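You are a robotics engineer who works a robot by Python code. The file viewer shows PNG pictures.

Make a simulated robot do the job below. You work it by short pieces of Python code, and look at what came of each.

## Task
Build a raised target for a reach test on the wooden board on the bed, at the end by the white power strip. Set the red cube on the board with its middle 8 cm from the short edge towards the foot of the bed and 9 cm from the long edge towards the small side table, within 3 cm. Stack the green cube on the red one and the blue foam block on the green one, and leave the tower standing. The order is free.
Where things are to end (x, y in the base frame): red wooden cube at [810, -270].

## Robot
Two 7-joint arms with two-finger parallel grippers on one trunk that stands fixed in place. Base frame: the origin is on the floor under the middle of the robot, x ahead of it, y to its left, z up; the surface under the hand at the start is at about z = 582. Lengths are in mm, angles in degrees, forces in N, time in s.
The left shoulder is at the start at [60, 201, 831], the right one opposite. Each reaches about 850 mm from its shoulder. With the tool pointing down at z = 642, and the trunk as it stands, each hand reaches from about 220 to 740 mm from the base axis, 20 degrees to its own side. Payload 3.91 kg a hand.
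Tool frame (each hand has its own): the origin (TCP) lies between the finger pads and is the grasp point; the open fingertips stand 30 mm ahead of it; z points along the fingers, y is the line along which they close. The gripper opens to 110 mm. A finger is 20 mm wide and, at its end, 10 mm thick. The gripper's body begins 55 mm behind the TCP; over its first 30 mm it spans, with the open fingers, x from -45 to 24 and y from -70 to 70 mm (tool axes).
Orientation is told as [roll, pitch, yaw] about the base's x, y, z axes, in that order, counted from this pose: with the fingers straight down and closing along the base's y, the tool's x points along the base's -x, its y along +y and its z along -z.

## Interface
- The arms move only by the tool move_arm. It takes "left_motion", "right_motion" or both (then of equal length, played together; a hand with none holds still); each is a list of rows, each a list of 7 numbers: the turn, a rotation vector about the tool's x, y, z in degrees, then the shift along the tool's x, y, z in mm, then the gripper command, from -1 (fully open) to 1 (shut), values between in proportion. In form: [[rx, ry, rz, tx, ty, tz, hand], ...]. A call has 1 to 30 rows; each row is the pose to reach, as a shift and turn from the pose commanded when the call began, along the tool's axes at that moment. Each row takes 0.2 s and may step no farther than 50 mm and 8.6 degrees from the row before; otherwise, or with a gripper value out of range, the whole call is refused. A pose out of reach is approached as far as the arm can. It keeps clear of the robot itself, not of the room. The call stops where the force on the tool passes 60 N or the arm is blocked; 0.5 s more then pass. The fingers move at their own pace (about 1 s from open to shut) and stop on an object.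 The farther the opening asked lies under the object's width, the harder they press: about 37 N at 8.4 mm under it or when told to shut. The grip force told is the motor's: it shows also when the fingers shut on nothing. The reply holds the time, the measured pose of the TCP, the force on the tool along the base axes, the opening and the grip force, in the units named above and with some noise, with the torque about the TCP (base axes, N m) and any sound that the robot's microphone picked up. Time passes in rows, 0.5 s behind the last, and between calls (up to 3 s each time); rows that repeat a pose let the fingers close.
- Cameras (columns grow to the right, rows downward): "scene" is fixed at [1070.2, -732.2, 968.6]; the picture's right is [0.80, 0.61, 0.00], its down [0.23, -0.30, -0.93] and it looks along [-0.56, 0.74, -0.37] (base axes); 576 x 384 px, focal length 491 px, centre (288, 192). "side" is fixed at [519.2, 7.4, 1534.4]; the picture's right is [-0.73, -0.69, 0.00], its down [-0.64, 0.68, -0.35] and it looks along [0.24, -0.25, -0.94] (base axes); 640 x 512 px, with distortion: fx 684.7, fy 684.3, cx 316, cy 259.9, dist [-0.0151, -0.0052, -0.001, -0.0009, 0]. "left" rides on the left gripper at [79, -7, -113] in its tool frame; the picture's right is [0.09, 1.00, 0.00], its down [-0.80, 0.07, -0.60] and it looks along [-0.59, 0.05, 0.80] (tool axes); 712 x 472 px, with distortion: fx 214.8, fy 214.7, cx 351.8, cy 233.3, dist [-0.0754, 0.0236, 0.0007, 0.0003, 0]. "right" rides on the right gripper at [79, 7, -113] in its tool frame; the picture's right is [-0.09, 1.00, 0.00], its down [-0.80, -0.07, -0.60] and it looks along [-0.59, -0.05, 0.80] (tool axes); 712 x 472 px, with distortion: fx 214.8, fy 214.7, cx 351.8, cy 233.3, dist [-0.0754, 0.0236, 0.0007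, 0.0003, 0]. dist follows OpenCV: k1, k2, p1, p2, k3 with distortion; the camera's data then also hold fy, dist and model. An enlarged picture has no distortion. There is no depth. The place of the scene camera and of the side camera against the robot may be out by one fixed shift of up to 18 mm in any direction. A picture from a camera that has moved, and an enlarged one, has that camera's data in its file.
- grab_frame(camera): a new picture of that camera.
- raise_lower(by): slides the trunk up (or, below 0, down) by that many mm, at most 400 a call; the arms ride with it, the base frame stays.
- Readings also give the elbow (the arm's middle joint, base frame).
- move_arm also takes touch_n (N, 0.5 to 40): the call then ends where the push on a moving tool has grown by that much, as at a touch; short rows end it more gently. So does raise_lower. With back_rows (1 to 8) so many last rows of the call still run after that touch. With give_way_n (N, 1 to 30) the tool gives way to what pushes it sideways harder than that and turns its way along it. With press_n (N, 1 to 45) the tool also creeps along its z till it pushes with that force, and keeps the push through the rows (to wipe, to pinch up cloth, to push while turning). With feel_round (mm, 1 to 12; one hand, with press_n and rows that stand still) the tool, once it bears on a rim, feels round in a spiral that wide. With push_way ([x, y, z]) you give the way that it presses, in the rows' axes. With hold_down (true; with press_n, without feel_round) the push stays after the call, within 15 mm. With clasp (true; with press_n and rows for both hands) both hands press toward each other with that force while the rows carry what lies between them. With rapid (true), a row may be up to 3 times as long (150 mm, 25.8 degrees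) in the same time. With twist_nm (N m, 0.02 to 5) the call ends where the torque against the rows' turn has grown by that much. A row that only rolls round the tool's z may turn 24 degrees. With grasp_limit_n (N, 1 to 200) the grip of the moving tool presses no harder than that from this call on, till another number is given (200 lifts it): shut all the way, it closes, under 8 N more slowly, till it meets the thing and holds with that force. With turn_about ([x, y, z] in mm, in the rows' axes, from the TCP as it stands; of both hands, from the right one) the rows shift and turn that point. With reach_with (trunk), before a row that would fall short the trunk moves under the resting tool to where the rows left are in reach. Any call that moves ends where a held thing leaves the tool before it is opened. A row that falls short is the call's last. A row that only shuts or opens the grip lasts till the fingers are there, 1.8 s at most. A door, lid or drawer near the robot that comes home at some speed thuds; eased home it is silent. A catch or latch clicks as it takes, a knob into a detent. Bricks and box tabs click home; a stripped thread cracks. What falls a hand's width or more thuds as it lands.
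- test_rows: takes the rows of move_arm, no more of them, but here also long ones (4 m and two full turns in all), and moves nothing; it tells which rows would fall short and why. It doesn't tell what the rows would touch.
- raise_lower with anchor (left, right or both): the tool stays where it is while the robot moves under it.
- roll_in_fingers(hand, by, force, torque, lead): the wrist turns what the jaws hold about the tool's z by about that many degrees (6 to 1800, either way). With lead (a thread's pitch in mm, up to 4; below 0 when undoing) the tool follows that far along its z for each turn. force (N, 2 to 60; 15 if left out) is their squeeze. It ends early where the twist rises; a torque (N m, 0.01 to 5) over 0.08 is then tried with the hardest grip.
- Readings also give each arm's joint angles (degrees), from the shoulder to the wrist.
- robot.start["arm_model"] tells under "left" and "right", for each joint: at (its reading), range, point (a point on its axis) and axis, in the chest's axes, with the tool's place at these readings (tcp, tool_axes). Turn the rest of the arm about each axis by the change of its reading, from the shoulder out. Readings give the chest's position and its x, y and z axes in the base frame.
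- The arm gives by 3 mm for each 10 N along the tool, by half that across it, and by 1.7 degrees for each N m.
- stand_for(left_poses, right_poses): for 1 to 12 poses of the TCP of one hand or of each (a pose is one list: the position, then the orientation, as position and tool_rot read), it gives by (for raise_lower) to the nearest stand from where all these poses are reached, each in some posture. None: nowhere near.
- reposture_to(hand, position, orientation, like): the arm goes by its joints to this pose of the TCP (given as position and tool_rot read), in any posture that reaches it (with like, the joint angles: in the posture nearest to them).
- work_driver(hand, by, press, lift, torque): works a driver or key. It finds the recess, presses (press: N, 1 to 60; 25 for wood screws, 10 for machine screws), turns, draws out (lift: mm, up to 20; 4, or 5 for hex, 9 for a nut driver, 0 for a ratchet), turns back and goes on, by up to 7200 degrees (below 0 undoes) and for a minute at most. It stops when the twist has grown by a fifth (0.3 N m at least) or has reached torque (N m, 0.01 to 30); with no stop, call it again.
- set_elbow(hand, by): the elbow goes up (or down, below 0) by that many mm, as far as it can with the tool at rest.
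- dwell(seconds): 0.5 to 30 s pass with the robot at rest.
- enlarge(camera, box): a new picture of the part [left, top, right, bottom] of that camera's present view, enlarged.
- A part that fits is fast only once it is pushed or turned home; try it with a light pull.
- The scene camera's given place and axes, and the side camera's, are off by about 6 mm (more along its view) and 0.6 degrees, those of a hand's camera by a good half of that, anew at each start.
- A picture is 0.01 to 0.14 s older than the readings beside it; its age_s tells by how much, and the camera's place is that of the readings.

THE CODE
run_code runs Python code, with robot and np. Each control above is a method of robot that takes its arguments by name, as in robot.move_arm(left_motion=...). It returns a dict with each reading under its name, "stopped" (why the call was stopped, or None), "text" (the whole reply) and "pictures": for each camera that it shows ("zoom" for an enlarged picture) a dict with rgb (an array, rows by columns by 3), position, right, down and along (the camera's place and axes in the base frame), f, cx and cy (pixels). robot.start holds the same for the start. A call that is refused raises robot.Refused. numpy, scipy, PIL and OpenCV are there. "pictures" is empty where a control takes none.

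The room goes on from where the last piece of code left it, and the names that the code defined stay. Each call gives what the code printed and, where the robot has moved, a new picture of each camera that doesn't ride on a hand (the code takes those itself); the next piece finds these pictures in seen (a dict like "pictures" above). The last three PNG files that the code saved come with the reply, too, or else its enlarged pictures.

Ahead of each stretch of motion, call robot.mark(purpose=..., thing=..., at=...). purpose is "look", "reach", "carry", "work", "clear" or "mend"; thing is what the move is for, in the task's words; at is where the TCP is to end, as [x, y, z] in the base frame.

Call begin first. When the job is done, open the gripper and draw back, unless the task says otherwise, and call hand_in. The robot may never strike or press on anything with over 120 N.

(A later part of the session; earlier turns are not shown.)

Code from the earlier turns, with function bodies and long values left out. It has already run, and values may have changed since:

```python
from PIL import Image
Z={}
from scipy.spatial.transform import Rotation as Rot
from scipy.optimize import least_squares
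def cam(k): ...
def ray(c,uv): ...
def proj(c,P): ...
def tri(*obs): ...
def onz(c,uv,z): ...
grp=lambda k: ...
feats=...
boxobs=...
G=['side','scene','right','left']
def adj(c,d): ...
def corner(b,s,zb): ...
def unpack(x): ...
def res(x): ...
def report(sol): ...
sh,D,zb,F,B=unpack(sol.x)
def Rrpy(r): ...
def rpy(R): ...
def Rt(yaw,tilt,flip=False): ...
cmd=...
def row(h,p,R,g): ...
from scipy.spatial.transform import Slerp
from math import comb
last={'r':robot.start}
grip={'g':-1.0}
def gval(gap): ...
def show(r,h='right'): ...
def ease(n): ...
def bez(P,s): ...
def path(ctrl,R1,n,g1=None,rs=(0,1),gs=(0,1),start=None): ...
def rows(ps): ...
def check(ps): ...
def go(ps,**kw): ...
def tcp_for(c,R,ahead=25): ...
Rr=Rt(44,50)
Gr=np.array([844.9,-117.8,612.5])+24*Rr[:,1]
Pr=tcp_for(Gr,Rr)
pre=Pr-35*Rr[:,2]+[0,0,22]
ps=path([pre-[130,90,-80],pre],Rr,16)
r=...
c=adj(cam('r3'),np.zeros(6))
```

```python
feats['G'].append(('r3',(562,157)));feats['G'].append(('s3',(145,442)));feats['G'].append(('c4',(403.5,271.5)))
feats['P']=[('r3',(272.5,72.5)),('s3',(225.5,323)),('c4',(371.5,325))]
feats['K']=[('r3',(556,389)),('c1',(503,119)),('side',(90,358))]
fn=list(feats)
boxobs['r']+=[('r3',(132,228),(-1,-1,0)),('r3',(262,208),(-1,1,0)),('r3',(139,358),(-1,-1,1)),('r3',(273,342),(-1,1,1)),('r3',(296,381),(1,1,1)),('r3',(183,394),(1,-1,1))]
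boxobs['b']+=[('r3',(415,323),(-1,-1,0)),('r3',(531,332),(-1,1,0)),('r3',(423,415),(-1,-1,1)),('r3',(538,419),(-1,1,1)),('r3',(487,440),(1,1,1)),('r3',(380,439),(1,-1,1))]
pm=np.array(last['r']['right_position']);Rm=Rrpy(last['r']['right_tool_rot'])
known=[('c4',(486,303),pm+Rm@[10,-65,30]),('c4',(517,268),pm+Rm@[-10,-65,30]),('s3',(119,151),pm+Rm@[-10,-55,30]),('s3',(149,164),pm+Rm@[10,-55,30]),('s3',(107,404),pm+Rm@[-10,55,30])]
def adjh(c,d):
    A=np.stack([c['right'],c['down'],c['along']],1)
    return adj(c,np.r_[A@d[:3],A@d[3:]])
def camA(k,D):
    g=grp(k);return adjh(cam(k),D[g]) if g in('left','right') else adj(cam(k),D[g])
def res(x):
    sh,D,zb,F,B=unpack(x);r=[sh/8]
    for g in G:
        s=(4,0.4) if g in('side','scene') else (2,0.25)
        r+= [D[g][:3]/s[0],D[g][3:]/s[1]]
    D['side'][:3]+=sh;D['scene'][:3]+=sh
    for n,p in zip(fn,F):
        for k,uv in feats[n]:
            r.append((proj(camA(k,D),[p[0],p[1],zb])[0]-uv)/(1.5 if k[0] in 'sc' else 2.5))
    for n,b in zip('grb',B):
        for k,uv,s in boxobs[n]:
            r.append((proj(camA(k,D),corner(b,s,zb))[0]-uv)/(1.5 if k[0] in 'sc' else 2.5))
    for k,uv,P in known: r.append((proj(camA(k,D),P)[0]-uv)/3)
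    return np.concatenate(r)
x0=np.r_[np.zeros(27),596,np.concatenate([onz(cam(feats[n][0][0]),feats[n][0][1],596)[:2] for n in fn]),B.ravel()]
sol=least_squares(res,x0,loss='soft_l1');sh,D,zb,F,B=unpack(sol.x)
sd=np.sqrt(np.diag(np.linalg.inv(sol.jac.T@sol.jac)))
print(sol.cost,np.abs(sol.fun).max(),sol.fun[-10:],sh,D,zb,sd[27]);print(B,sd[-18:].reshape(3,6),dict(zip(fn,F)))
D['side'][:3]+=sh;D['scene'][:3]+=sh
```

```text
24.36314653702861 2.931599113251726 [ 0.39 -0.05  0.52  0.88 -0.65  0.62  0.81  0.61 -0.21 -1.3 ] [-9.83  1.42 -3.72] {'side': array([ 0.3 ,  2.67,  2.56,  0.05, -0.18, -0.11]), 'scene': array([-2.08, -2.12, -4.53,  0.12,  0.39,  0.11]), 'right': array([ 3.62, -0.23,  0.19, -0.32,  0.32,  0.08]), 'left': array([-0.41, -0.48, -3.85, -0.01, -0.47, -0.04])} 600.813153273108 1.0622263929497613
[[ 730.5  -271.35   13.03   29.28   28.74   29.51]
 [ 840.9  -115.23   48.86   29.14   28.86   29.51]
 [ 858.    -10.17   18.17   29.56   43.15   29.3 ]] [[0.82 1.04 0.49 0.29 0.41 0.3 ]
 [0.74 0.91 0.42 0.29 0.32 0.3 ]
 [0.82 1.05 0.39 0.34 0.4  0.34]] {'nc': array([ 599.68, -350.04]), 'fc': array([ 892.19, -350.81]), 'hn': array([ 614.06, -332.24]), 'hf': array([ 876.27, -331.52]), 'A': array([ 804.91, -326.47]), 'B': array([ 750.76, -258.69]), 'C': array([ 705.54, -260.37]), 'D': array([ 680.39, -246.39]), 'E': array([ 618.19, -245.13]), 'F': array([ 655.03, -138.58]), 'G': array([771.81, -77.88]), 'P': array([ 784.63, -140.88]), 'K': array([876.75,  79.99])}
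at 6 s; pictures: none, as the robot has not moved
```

```python
Rr=Rt(45.5,50)
Gr=np.array([842,-115.2,616.5])+22*Rr[:,1]
Pr=tcp_for(Gr,Rr,24);w=Pr-205*Rr[:,2];print(Pr,np.linalg.norm(w-[61,-201.7,767]))
ps=path([Pr-12*Rr[:,2]+[0,0,6],Pr],Rr,5)
if check(ps):
    robot.mark(purpose='reach',thing='red cube',at=[float(v) for v in Pr])
    r=go(ps)
    Z['r4']=robot.enlarge(camera='right',box=[230,140,470,300])
    Z['c5']=robot.enlarge(camera='scene',box=[370,200,490,280])
    Z['s4']=robot.enlarge(camera='side',box=[160,220,310,340])
```

```text
[ 813.42 -112.89  631.93] 642.7794116098128
max step 15.167063700887388 0.4635254915624368
every row is in reach
t 7.0 stop None pos [815.0, -114.6, 632.2] rot [-0.4, -50.0, 46.0] F [-1.5, 0.3, 0.8] gap 110.0 gf 0.1
  cmd [ 813.42 -112.89  631.93] [  0.  -50.   45.5] joints [5.3, 82.0, 23.5, 16.8, -2.0, 49.9, -59.8] chest [1.3, -0.7, 767.0]
   ["right joints allow a turn about the tool's z of: [230.0, -110.0]"]
at 7 s; pictures: scene, side, 079_zoom.png, 080_zoom.png, 081_zoom.png
```

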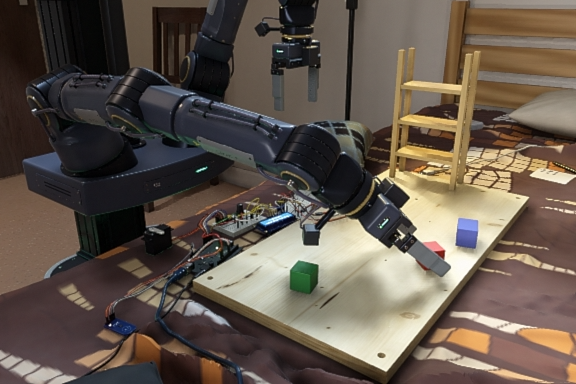

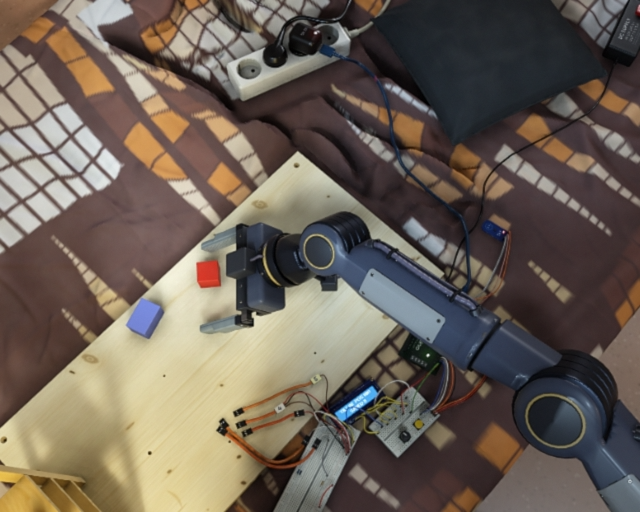

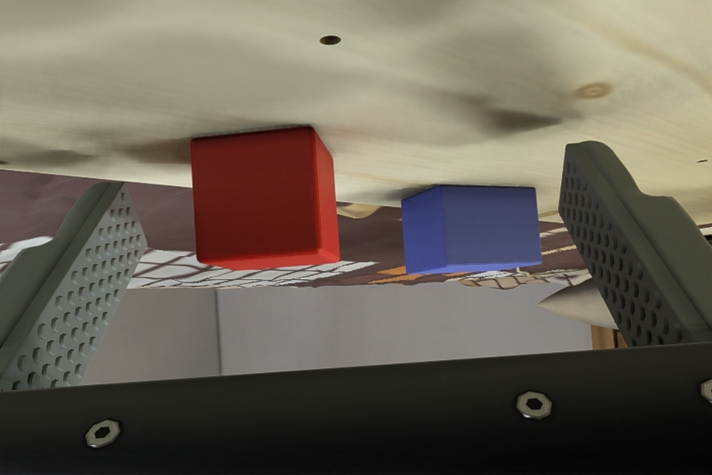

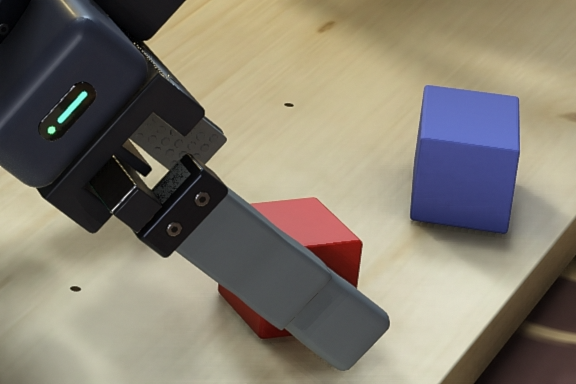

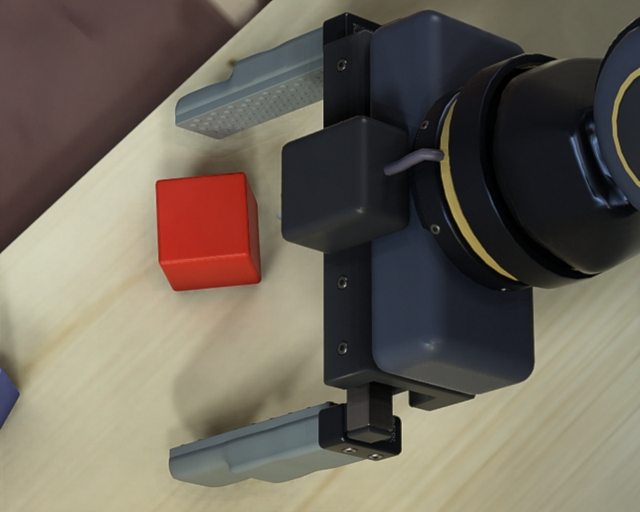

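```python
p,R=cmd['right']
r=go([(p,R,1.0)],grasp_limit_n=15)
Z['r5']=robot.enlarge(camera='right',box=[280,140,430,240])
Z['c6']=robot.enlarge(camera='scene',box=[370,200,490,280])
Z['s5']=robot.enlarge(camera='side',box=[160,240,260,320])
```

```text
t 11.8 stop None pos [814.8, -114.4, 632.1] rot [-0.1, -50.2, 45.6] F [0.6, 0.6, 0.2] gap 29.3 gf 14.4
  cmd [ 813.42 -112.89  631.93] [  0.  -50.   45.5] joints [5.4, 82.0, 23.6, 16.9, -1.8, 49.9, -59.9] chest [1.3, -0.8, 767.0]
   ["right joints allow a turn about the tool's z of: [230.0, -110.0]"]
at 12 s; pictures: scene, side, 084_zoom.png, 085_zoom.png, 086_zoom.png
```

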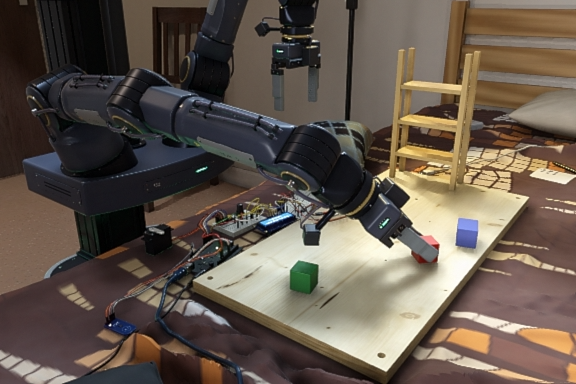

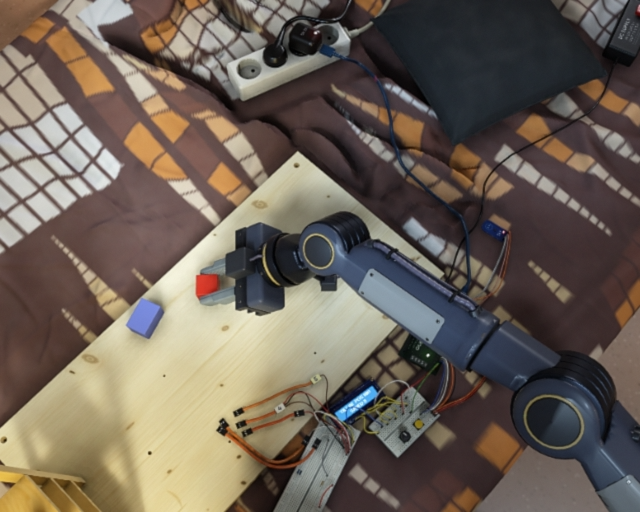

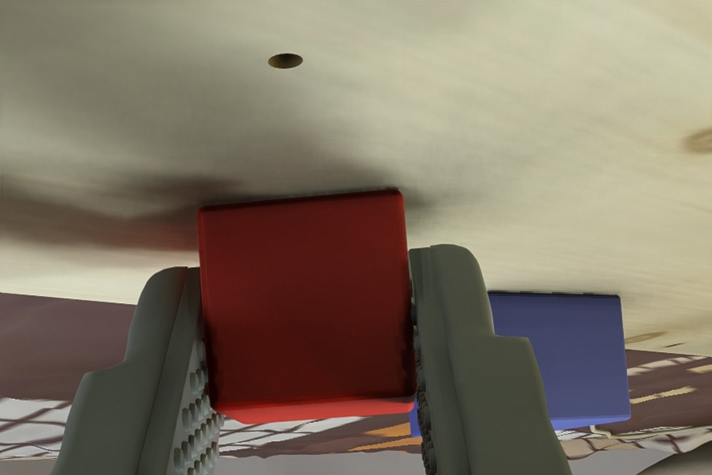

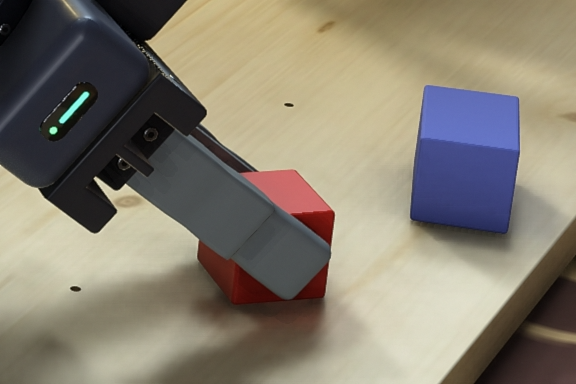

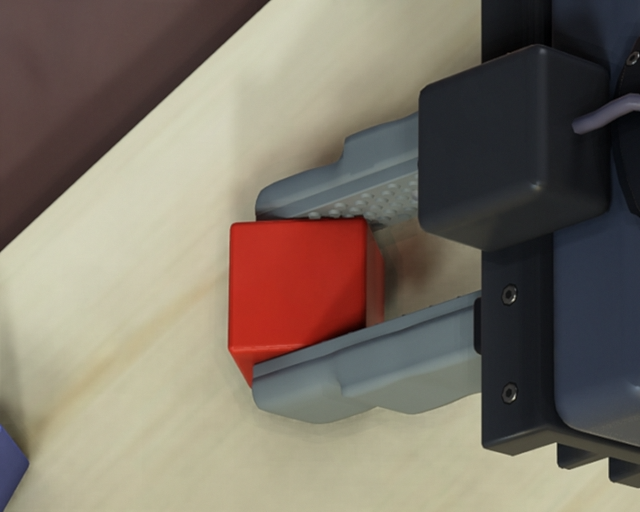

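```python
def fitbox(obs,b0,zb0,D,freez=False):
    def f(x):
        b=np.r_[x[:3],b0[3:]]
        return np.concatenate([proj(camA(k,D),corner(b,s,x[3] if freez else zb0))[0]-uv for k,uv,s in obs])
    s=least_squares(f,np.r_[b0[:3],zb0] if freez else b0[:3]);return s.x,np.abs(s.fun).max()
x,e=fitbox([('s5',(230,223),(1,-1,1)),('s5',(229,347),(1,1,1)),('c6',(296,169),(1,1,1)),('c6',(335,211),(1,-1,1)),('c6',(326,298),(1,-1,0)),('c6',(233,304),(-1,-1,0)),('r5',(198,207),(-1,-1,0)),('r5',(402,188),(-1,1,0))],B[1],zb,D)
pm=np.array(last['r']['right_position']);Rm=Rrpy(last['r']['right_tool_rot'])
inh=Rm.T@(np.array([x[0],x[1],zb+15])-pm);print(x,e,inh)
T=np.array([807.,-270,zb+15])
Rp=Rt(0,50);Pp=T-Rp@np.array([inh[0],0,inh[2]]);print(Pp)
p,R=cmd['right']
ps=path([p+[-4,-2,55],(p+Pp)/2+[-5,0,50],Pp+[0,0,60],Pp+[0,0,4]],Rp,13,rs=(0.1,0.85))
if check(ps):
    robot.mark(purpose='carry',thing='red cube',at=[float(v) for v in Pp])
    r=go(ps)
    p,R=cmd['right']
    r=go([(p-[0,0,d],R,1.0) for d in (1.5,2.8,3.8,4.6,5.4,6.2)],touch_n=3)
    Z['r6']=robot.enlarge(camera='right',box=[280,140,430,240])
    Z['c7']=robot.enlarge(camera='scene',box=[270,235,420,335])
    Z['s6']=robot.enlarge(camera='side',box=[250,140,400,260])
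```

```text
[ 827.62 -101.2    45.78] 3.793270167128725 [ 0.73  0.12 24.56]
[ 788.66 -270.    632.16]
max step 24.66978740682105 7.312558602156274
every row is in reach
t 14.8 stop None pos [788.6, -271.3, 635.3] rot [0.0, -50.3, 0.0] F [-0.7, 0.7, -0.3] gap 29.3 gf 14.1
  cmd [ 788.66 -270.    636.16] [  0. -50.   0.] joints [0.9, 61.2, -12.4, 56.2, -2.7, 10.9, -8.7] chest [1.2, -0.9, 767.0]
   ["right joints allow a turn about the tool's z of: [230.0, -210.0]"]
t 16.5 stop stopped in row 6 (right hand): the force on the tool changed by as much as was asked; the commanded pose now lies on the row's line, as far along as the tool got pos [789.5, -271.3, 632.6] rot [0.0, -50.3, 0.0] F [-0.2, -0.5, 0.3] gap 29.3 gf 14.0
  cmd [ 789.5 -271.3  632.6] [  0.  -50.3   0. ] joints [1.1, 61.6, -12.4, 56.0, -2.7, 10.7, -8.7] chest [1.1, -0.9, 767.0]
   ["right joints allow a turn about the tool's z of: [230.0, -210.0]", "stopped in row 6 (right hand): the force on the tool changed by as much as was asked; the commanded pose now lies on the row's line, as far along as the tool got"]
at 17 s; pictures: scene, side, 091_zoom.png, 092_zoom.png, 093_zoom.png
```

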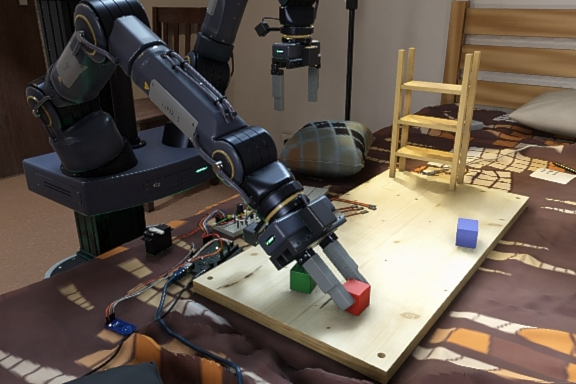

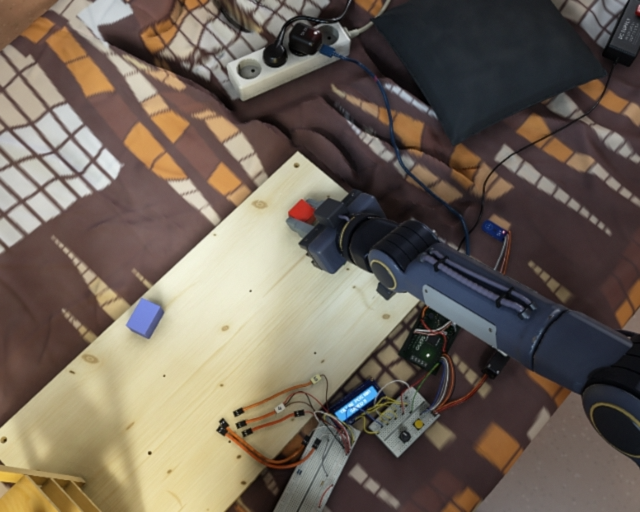

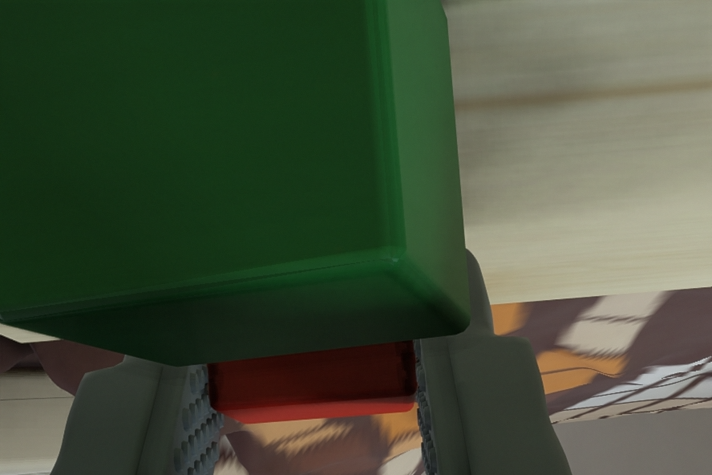

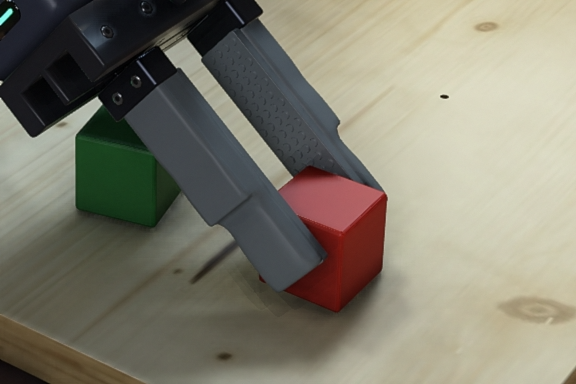

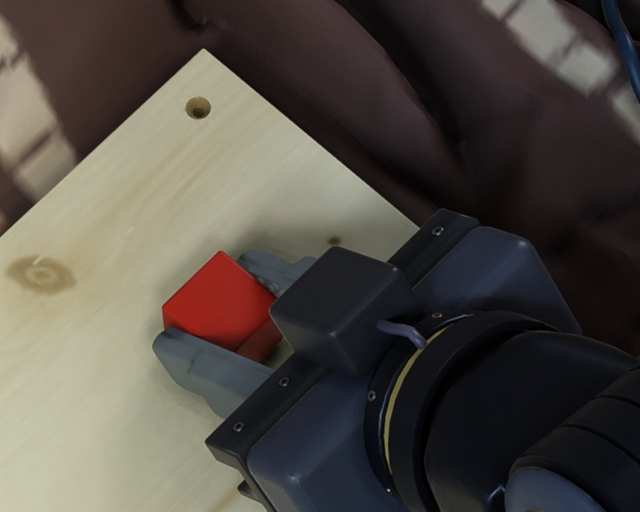

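```python
x,e=fitbox([('s6',(221,250),(1,-1,1)),('s6',(162,306),(1,1,1)),('c7',(387,193),(1,1,1)),('c7',(341,235),(1,-1,1)),('c7',(338,312),(1,-1,0)),('c7',(383,268),(1,1,0)),('c7',(308,166),(-1,1,1))],np.r_[807,-270,0,B[1][3:]],zb,D,True);print('red',x,e)
Rg=Rt(13,38);Cg=np.array([730.8,-271.4,zb+16]);Pg=tcp_for(Cg,Rg,23);print(Pg,Pg+Rg@[91,7,-113])
print('wire',onz(camA('c3',D),(85,25),620),onz(camA('c3',D),(85,25),635))
p,R=cmd['right'];go_=gval(68)
ps=[(p,R,go_)]+path([p+[-18,0,20],Pg+[0,0,28],Pg],Rg,8,start=(p,R,go_),rs=(0.05,0.9))
if check(ps):
    robot.mark(purpose='clear',thing='red cube',at=[float(v) for v in p])
    go(ps[:1])
    robot.mark(purpose='reach',thing='green cube',at=[float(v) for v in Pg])
    r=go(ps[1:])
    Z['r7']=robot.enlarge(camera='right',box=[260,130,450,256])
    Z['c8']=robot.enlarge(camera='scene',box=[255,235,405,335])
    Z['s7']=robot.enlarge(camera='side',box=[260,170,400,282])
```

```text
red [ 806.96 -272.2     0.19  601.01] 2.5569485069549955
[ 717.   -274.59  634.94] [ 577.77 -299.55  667.96]
wire [ 552.   -258.88  620.  ] [ 574.32 -279.77  635.  ]
max step 16.60894038514679 4.024586225525902
every row is in reach
t 17.6 stop None pos [789.6, -271.1, 632.3] rot [0.0, -50.3, 0.0] F [-0.6, -0.6, 0.6] gap 68.3 gf 0.0
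  cmd [ 789.5 -271.3  632.6] [  0.  -50.3   0. ] joints [1.0, 61.6, -12.4, 55.9, -2.7, 10.8, -8.7] chest [1.2, -0.9, 767.0]
   ["right joints allow a turn about the tool's z of: [230.0, -210.0]"]
t 19.5 stop None pos [717.1, -275.3, 634.6] rot [0.3, -37.9, 13.0] F [0.5, -0.3, 0.3] gap 68.3 gf 0.1
  cmd [ 717.   -274.59  634.94] [ -0. -38.  13.] joints [9.4, 51.3, 0.2, 66.7, -5.7, 24.2, -24.7] chest [1.1, -1.0, 767.0]
   ["right joints allow a turn about the tool's z of: [240.0, -180.0]"]
at 20 s; pictures: scene, side, 098_zoom.png, 099_zoom.png, 100_zoom.png
```

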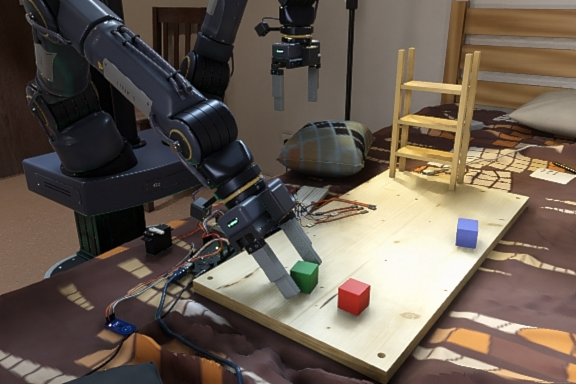

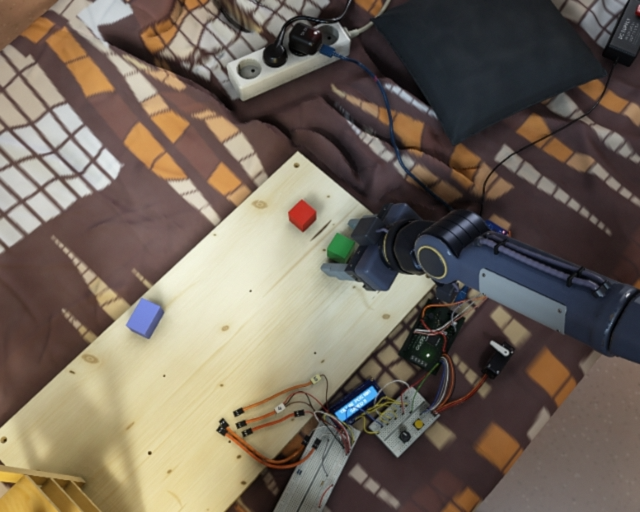

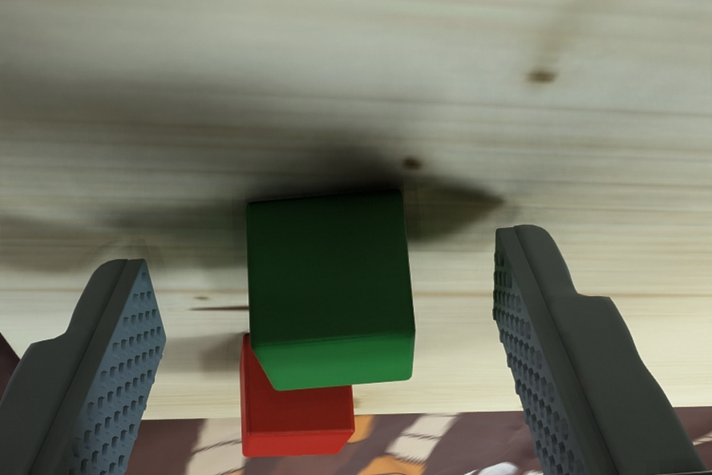

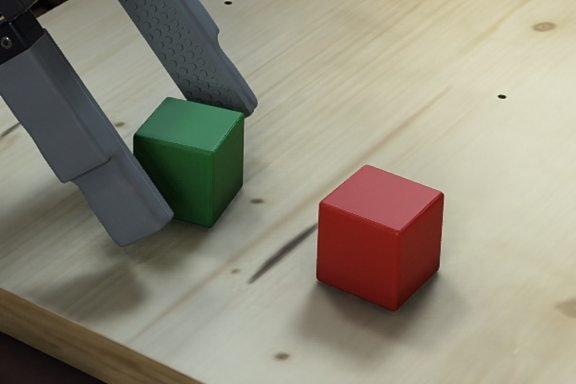

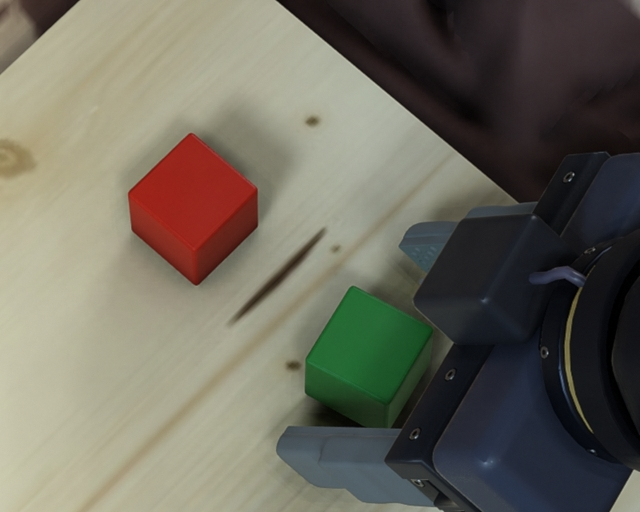

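```python
xr,e=fitbox([('s7',(190,132),(1,-1,1)),('s7',(128,193),(1,1,1)),('s7',(259,189),(-1,-1,1)),('s7',(195,251),(-1,1,1)),('s7',(197,286),(-1,1,0)),('c8',(444,192),(1,1,1)),('c8',(399,233),(1,-1,1)),('c8',(395,311),(1,-1,0)),('c8',(440,267),(1,1,0)),('c8',(366,164),(-1,1,1)),('c8',(318,203),(-1,-1,1)),('c8',(316,279),(-1,-1,0))],np.r_[807,-270,0,B[1][3:]],zb,D,True);print('red',xr,e)
xg,e=fitbox([('r7',(246,202),(-1,-1,0)),('r7',(403,189),(-1,1,0)),('r7',(251,347),(-1,-1,1)),('r7',(415,334),(-1,1,1)),('r7',(412,379),(1,1,1)),('r7',(274,391),(1,-1,1))],B[0],zb,D,True);print('green by hand cam',xg,e)
pm=np.array(last['r']['right_position']);Rm=Rrpy(last['r']['right_tool_rot'])
inh=Rm.T@(np.array([B[0][0],B[0][1],zb+15])-pm);print(inh)
Rp=Rt(0,38);Pp=np.array([xr[0],xr[1]+0.8,zb+45])-Rp@np.array([inh[0],0,inh[2]]);print(Pp)
p,R=cmd['right']
r=go([(p,R,1.0)],grasp_limit_n=15)
if 26<r['right_finger_gap']<32:
    ps=path([p+[0,0,55],Pp+[-25,0,32],Pp+[0,0,30],Pp+[0,0,4]],Rp,9,rs=(0.1,0.8))
    if check(ps):
        robot.mark(purpose='carry',thing='green cube',at=[float(v) for v in Pp])
        r=go(ps)
        p,R=cmd['right']
        r=go([(p-[0,0,d],R,1.0) for d in (1.5,2.8,3.8,4.6,5.4,6.2,7)],touch_n=3)
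        Z['r8']=robot.enlarge(camera='right',box=[260,110,450,236])
        Z['c9']=robot.enlarge(camera='scene',box=[295,240,415,320])
        Z['s8']=robot.enlarge(camera='side',box=[250,165,360,253])
```

```text
red [ 806.54 -271.74    0.35  601.02] 2.294242606051853
green by hand cam [ 728.66 -269.72   12.87  601.23] 2.5323302213973307
[ 0.54  0.71 23.39]
[ 792.56 -270.94  664.58]
t 22.1 stop None pos [717.5, -274.9, 634.6] rot [0.1, -37.5, 13.0] F [-0.6, 0.0, 0.7] gap 29.4 gf 13.6
  cmd [ 717.   -274.59  634.94] [ -0. -38.  13.] joints [9.2, 51.4, 0.0, 66.4, -5.7, 24.6, -24.5] chest [1.1, -1.0, 767.0]
   ["right joints allow a turn about the tool's z of: [240.0, -180.0]"]
max step 20.81261759836016 3.2248947281001406
every row is in reach
t 24.4 stop None pos [791.0, -271.7, 668.6] rot [0.1, -37.8, -0.2] F [-0.4, 0.2, -1.0] gap 29.4 gf 13.4
  cmd [ 792.56 -270.94  668.58] [  0. -38.  -0.] joints [0.2, 63.5, -12.0, 39.6, -6.3, 37.8, -4.8] chest [1.2, -0.8, 767.0]
   ["right joints allow a turn about the tool's z of: [200.0, -180.0]"]
t 26.6 stop stopped in row 7 (right hand): the force on the tool changed by as much as was asked; the commanded pose now lies on the row's line, as far along as the tool got pos [791.9, -270.0, 666.3] rot [0.2, -37.8, -0.2] F [-0.3, -0.1, 0.7] gap 29.4 gf 14.4
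  cmd [ 791.9 -270.   666.3] [  0.2 -37.8  -0.2] joints [0.2, 63.8, -12.0, 39.6, -6.4, 37.4, -4.8] chest [1.2, -0.9, 767.0]
   ["right joints allow a turn about the tool's z of: [200.0, -180.0]", "stopped in row 7 (right hand): the force on the tool changed by as much as was asked; the commanded pose now lies on the row's line, as far along as the tool got"]
at 27 s; pictures: scene, side, 106_zoom.png, 107_zoom.png, 108_zoom.png
```

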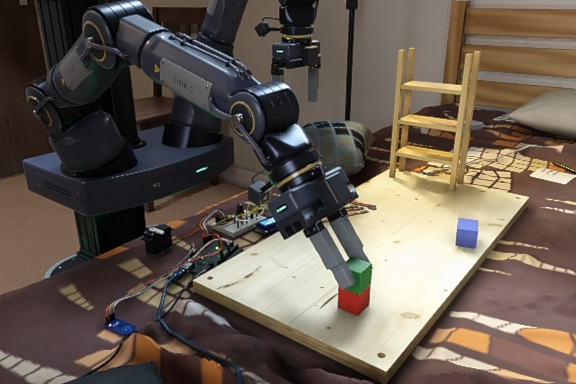

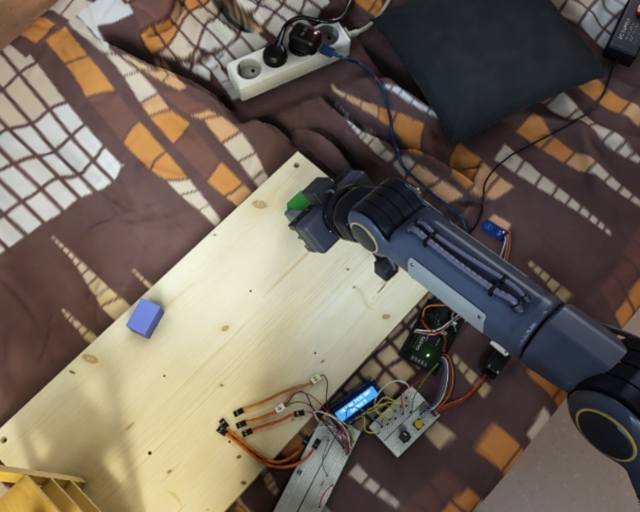

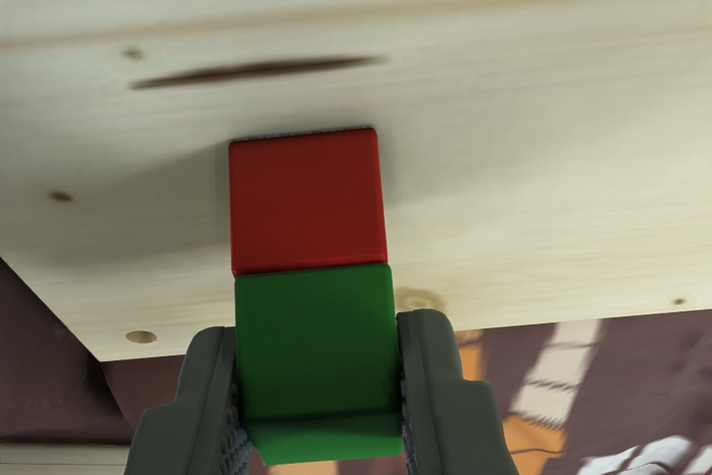

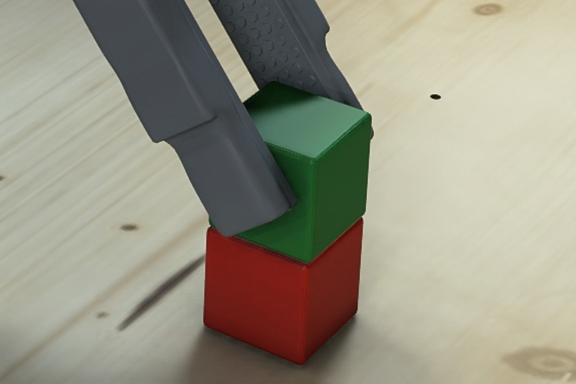

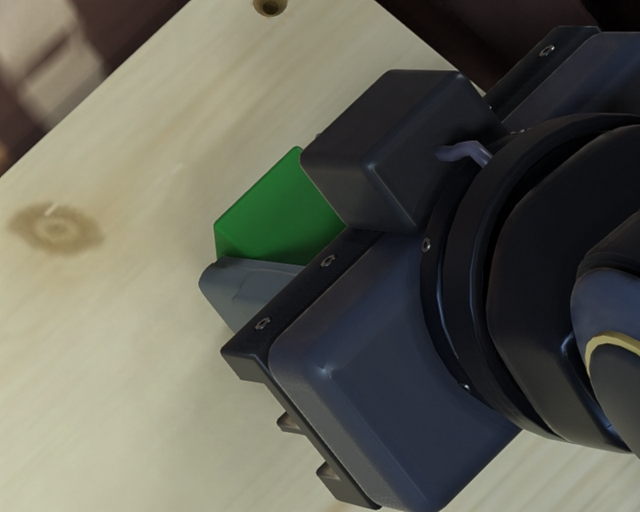

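```python
Rb=Rt(18.2,51);Cb=np.array([857.5,-10.0,zb+16]);Pb=tcp_for(Cb,Rb,24);w=Pb-205*Rb[:,2];print(Pb,np.linalg.norm(w-[61,-201.7,767]),Pb+Rb@[91,7,-113])
print('wire ends',[onz(camA('side',D),q,605) for q in [(222,425),(238,412),(240,424),(318,379)]])
p,R=cmd['right'];go_=gval(76)
ps=[(p,R,go_)]+path([p+[-22,0,70],p+[-15,40,70],Pb+[-30,-50,85],Pb+[-28,-9,50],Pb],Rb,14,start=(p,R,go_),rs=(0.15,0.8))
for q in ps: print(q[0],q[0]+q[1]@[10,-38,30],round(np.linalg.norm(q[0]-205*q[1][:,2]-[61,-201.7,767])))
if check(ps):
    robot.mark(purpose='clear',thing='green cube',at=[float(v) for v in p])
    go(ps[:1])
    robot.mark(purpose='reach',thing='blue foam block',at=[float(v) for v in Pb])
    r=go(ps[1:])
    Z['r9']=robot.enlarge(camera='right',box=[260,130,450,256])
    Z['c10']=robot.enlarge(camera='scene',box=[320,200,500,320])
    Z['s9']=robot.enlarge(camera='side',box=[100,170,340,362])
```

```text
[839.78 -15.83 631.92] 642.0600898021747 [699.77 -54.49 632.31]
wire ends [array([678.48,  18.14, 605.  ]), array([675.15,  -8.43, 605.  ]), array([661.97,   0.83, 605.  ]), array([ 627.43, -113.99,  605.  ])]
[ 791.9 -270.   666.3] [ 802.33 -307.93  636.36] 612
[ 790.66 -269.94  670.27] [ 801.1  -307.88  640.34] 611
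[ 787.15 -268.92  681.99] [ 797.59 -306.85  652.05] 609
[ 782.57 -262.53  699.99] [ 793.01 -300.46  670.05] 607
[ 780.94 -242.05  715.59] [ 792.49 -279.72  685.73] 604
[ 783.77 -211.35  721.27] [ 798.03 -248.27  691.65] 601
[ 788.91 -176.67  720.32] [ 806.15 -212.62  691.09] 599
[ 795.21 -140.66  715.02] [ 815.51 -175.42  686.32] 600
[ 802.11 -105.45  706.23] [ 825.37 -138.86  678.19] 603
[809.36 -73.29 694.24] [ 835.34 -105.29  666.93] 608
[816.93 -46.77 679.15] [844.97 -77.55 652.5 ] 615
[824.85 -28.68 661.93] [852.89 -59.46 635.28] 625
[832.37 -19.72 646.04] [860.41 -50.51 619.39] 634
[837.81 -16.55 635.51] [865.84 -47.33 608.86] 640
[839.78 -15.83 631.92] [867.82 -46.61 605.27] 642
max step 36.93944670687624 3.8510478207420706
every row is in reach
t 27.5 stop None pos [792.1, -270.0, 665.8] rot [0.2, -37.5, -0.3] F [0.0, -0.1, 0.2] gap 75.8 gf 0.1
  cmd [ 791.9 -270.   666.3] [  0.2 -37.8  -0.2] joints [0.3, 64.0, -12.0, 39.2, -6.3, 37.8, -4.8] chest [1.2, -0.9, 767.0]
   ["right joints allow a turn about the tool's z of: [200.0, -180.0]"]
t 30.7 stop None pos [841.3, -17.5, 627.7] rot [-0.2, -50.7, 18.3] F [-0.8, -0.5, 0.3] gap 75.8 gf 0.2
  cmd [839.78 -15.83 631.92] [  0.  -51.   18.2] joints [-12.1, 86.4, -5.9, 17.5, -8.2, 29.7, -7.5] chest [1.3, -0.4, 767.0]
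   ["right joints allow a turn about the tool's z of: [190.0, -170.0]"]
at 31 s; pictures: scene, side, 113_zoom.png, 114_zoom.png, 115_zoom.png
```

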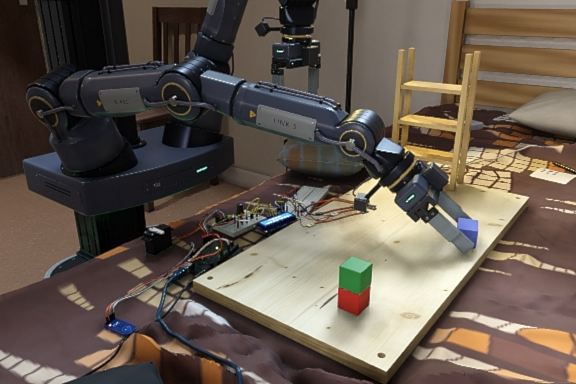

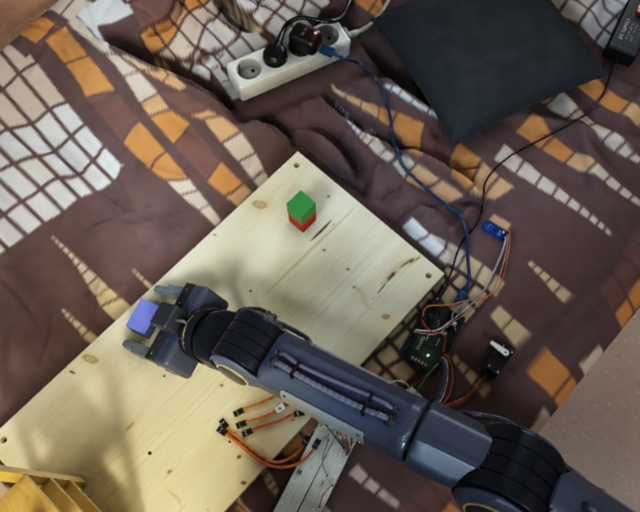

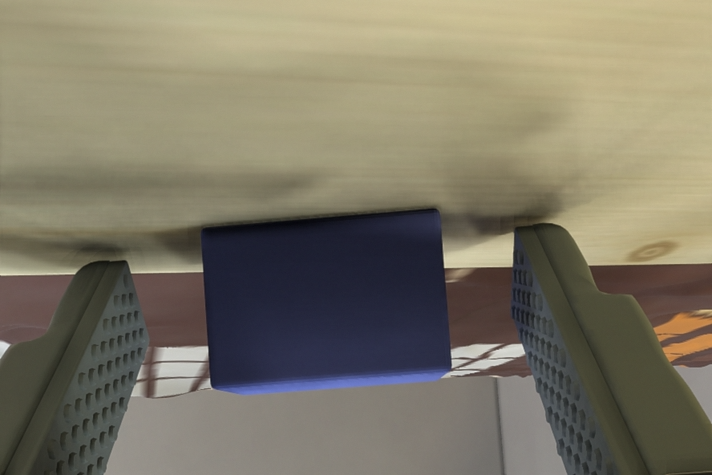

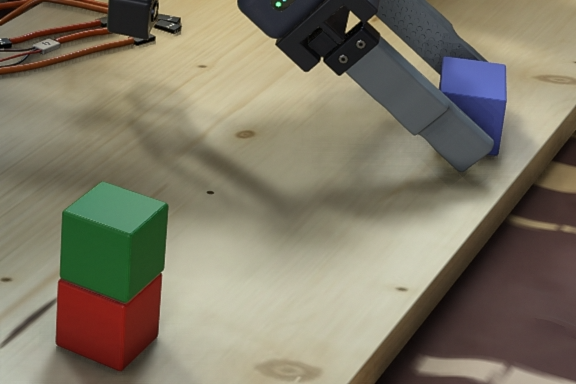

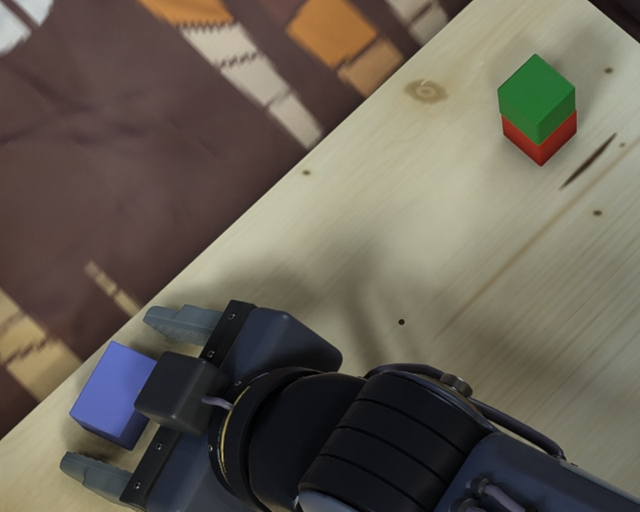

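```python
xg,e=fitbox([('s9',(535,53),(1,-1,1)),('s9',(498,92),(1,1,1)),('s9',(576,88),(-1,-1,1)),('s9',(538,126),(-1,1,1)),('c10',(168,204),(1,1,1)),('c10',(133,234),(1,-1,1)),('c10',(102,181),(-1,1,1)),('c10',(62,210),(-1,-1,1)),('c10',(127,304),(1,-1,0))],np.r_[807,-270,0,B[0][3:]],zb+30,D,True);print('green',xg,e)
xb,e=fitbox([('r9',(202,228),(-1,-1,0)),('r9',(439,208),(-1,1,0)),('r9',(211,388),(-1,-1,1)),('r9',(452,371),(-1,1,1))],B[2],zb,D,True);print('blue by hand cam',xb,e)
p,R=cmd['right']
r=go([(p,R,1.0)],grasp_limit_n=8)
Z['r10']=robot.enlarge(camera='right',box=[260,130,450,256])
Z['c11']=robot.enlarge(camera='scene',box=[410,195,500,255])
```

```text
green [ 806.56 -270.44    0.67  630.64] 1.6797256568843864
blue by hand cam [856.64 -11.35  18.88 601.89] 0.5369116101408054
t 35.4 stop None pos [841.6, -16.9, 628.2] rot [-0.3, -50.7, 18.4] F [-0.3, 0.8, 0.3] gap 26.6 gf 5.4
  cmd [839.78 -15.83 631.92] [  0.  -51.   18.2] joints [-12.0, 86.6, -5.8, 17.1, -8.2, 29.9, -7.7] chest [1.2, -0.4, 767.0]
   ["right joints allow a turn about the tool's z of: [190.0, -170.0]"]
at 35 s; pictures: scene, side, 118_zoom.png, 119_zoom.png
```

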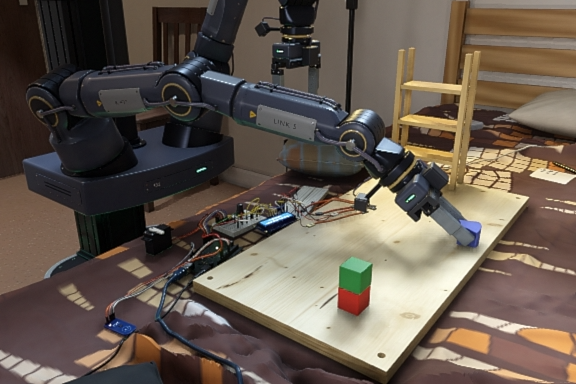

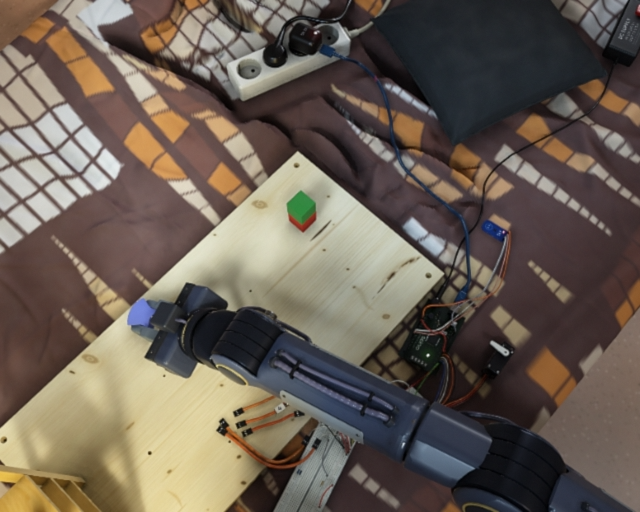

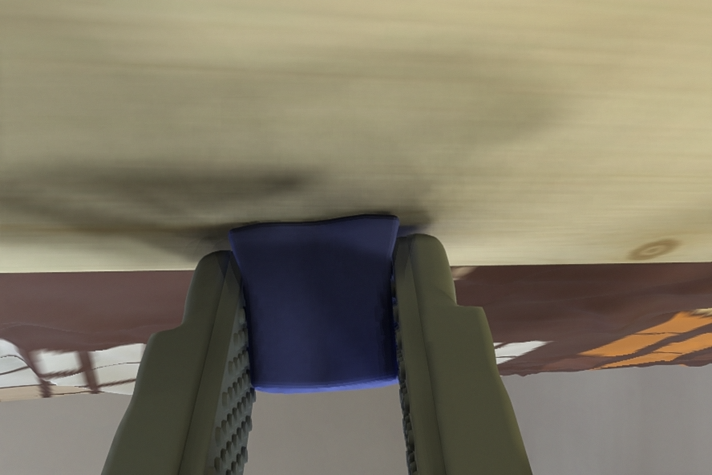

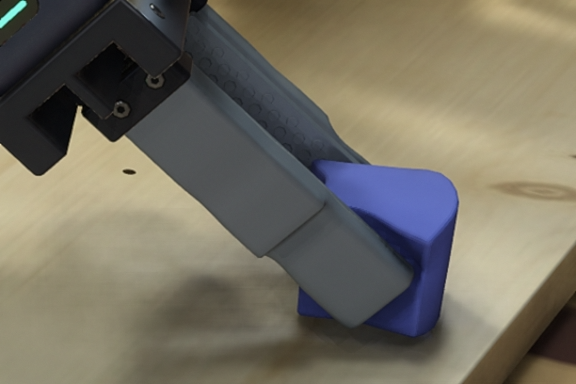

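```python
p,R=cmd['right']
robot.mark(purpose='reach',thing='blue foam block',at=[float(v) for v in p])
r=go([(p,R,gval(36))])
Z['r10']=robot.enlarge(camera='right',box=[260,130,450,256])
Z['c11']=robot.enlarge(camera='scene',box=[410,195,500,255])
Z['s10']=robot.enlarge(camera='side',box=[100,275,200,355])
```

```text
t 35.9 stop None pos [840.0, -16.5, 628.9] rot [-0.3, -50.7, 18.4] F [0.1, -1.1, 0.5] gap 36.4 gf 2.1
  cmd [839.78 -15.83 631.92] [  0.  -51.   18.2] joints [-12.1, 86.5, -5.9, 17.5, -8.2, 29.7, -7.6] chest [1.3, -0.4, 767.0]
   ["right joints allow a turn about the tool's z of: [190.0, -170.0]"]
at 36 s; pictures: scene, side, 122_zoom.png, 123_zoom.png, 124_zoom.png
```

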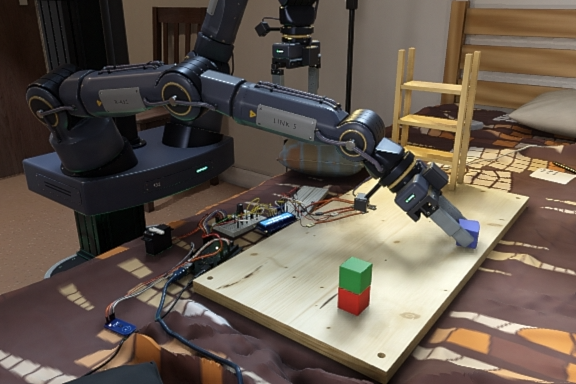

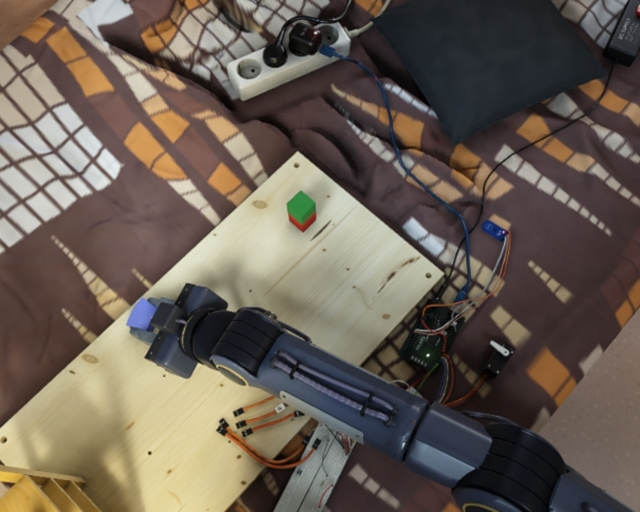

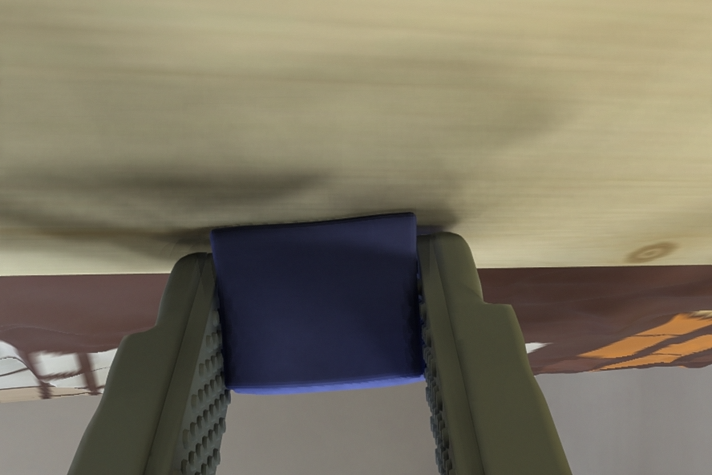

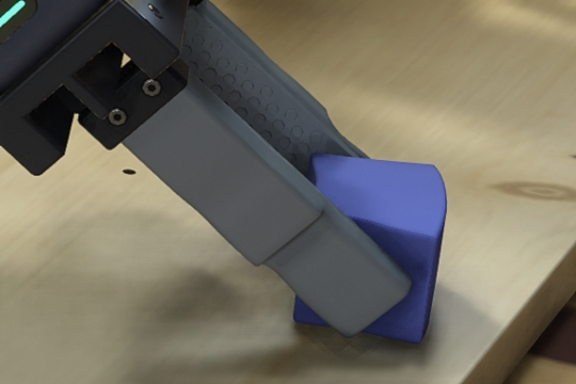

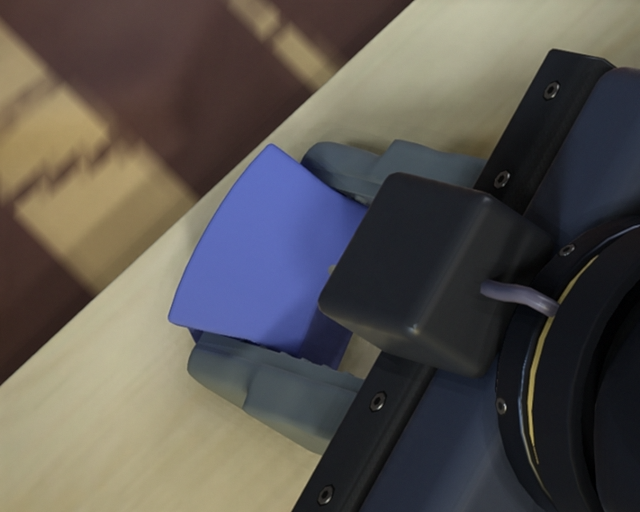

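```python
Rp=Rt(0.5,50.7);Pp=np.array([806.6-18.5,-270.3,689.3])
p,R=cmd['right']
ps=path([p+[-14,-4,65],p+[-40,-70,100],Pp+[0,60,55],Pp+[0,0,55],Pp+[0,0,6]],Rp,15,rs=(0.15,0.8))
for q in ps: print(q[0],round(np.linalg.norm(q[0]-205*q[1][:,2]-[61,-201.7,767])))
if check(ps):
    robot.mark(purpose='carry',thing='blue foam block',at=[float(v) for v in Pp])
    r=go(ps)
    Z['r11']=robot.enlarge(camera='right',box=[240,90,470,242])
    Z['c12']=robot.enlarge(camera='scene',box=[285,220,435,320])
    Z['s11']=robot.enlarge(camera='side',box=[250,160,360,248])
```

```text
[839.02 -16.11 635.36] 641
[836.56 -17.84 645.38] 639
[832.1  -23.51 660.67] 633
[825.78 -36.05 678.38] 625
[818.53 -56.35 695.2 ] 615
[811.35 -82.92 709.28] 605
[ 804.86 -113.52  720.16] 596
[ 799.37 -146.04  727.84] 589
[ 794.99 -178.56  732.33] 584
[ 791.74 -209.3   733.38] 580
[ 789.59 -236.42  730.34] 579
[ 788.46 -257.28  721.92] 578
[ 788.13 -267.86  709.01] 577
[ 788.1  -270.17  698.84] 576
[ 788.1 -270.3  695.3] 576
max step 33.863326666686454 2.846796022397401
every row is in reach
t 39.3 stop None pos [787.6, -271.6, 691.9] rot [-0.3, -50.8, 0.8] F [0.8, 0.7, 0.3] gap 36.5 gf 2.8
  cmd [ 788.1 -270.3  695.3] [ -0.  -50.7   0.5] joints [0.2, 55.9, -10.4, 55.9, -8.0, 16.1, -5.5] chest [1.1, -0.9, 767.0]
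   ["right joints allow a turn about the tool's z of: [220.0, -200.0]"]
at 39 s; pictures: scene, side, 128_zoom.png, 129_zoom.png, 130_zoom.png
```

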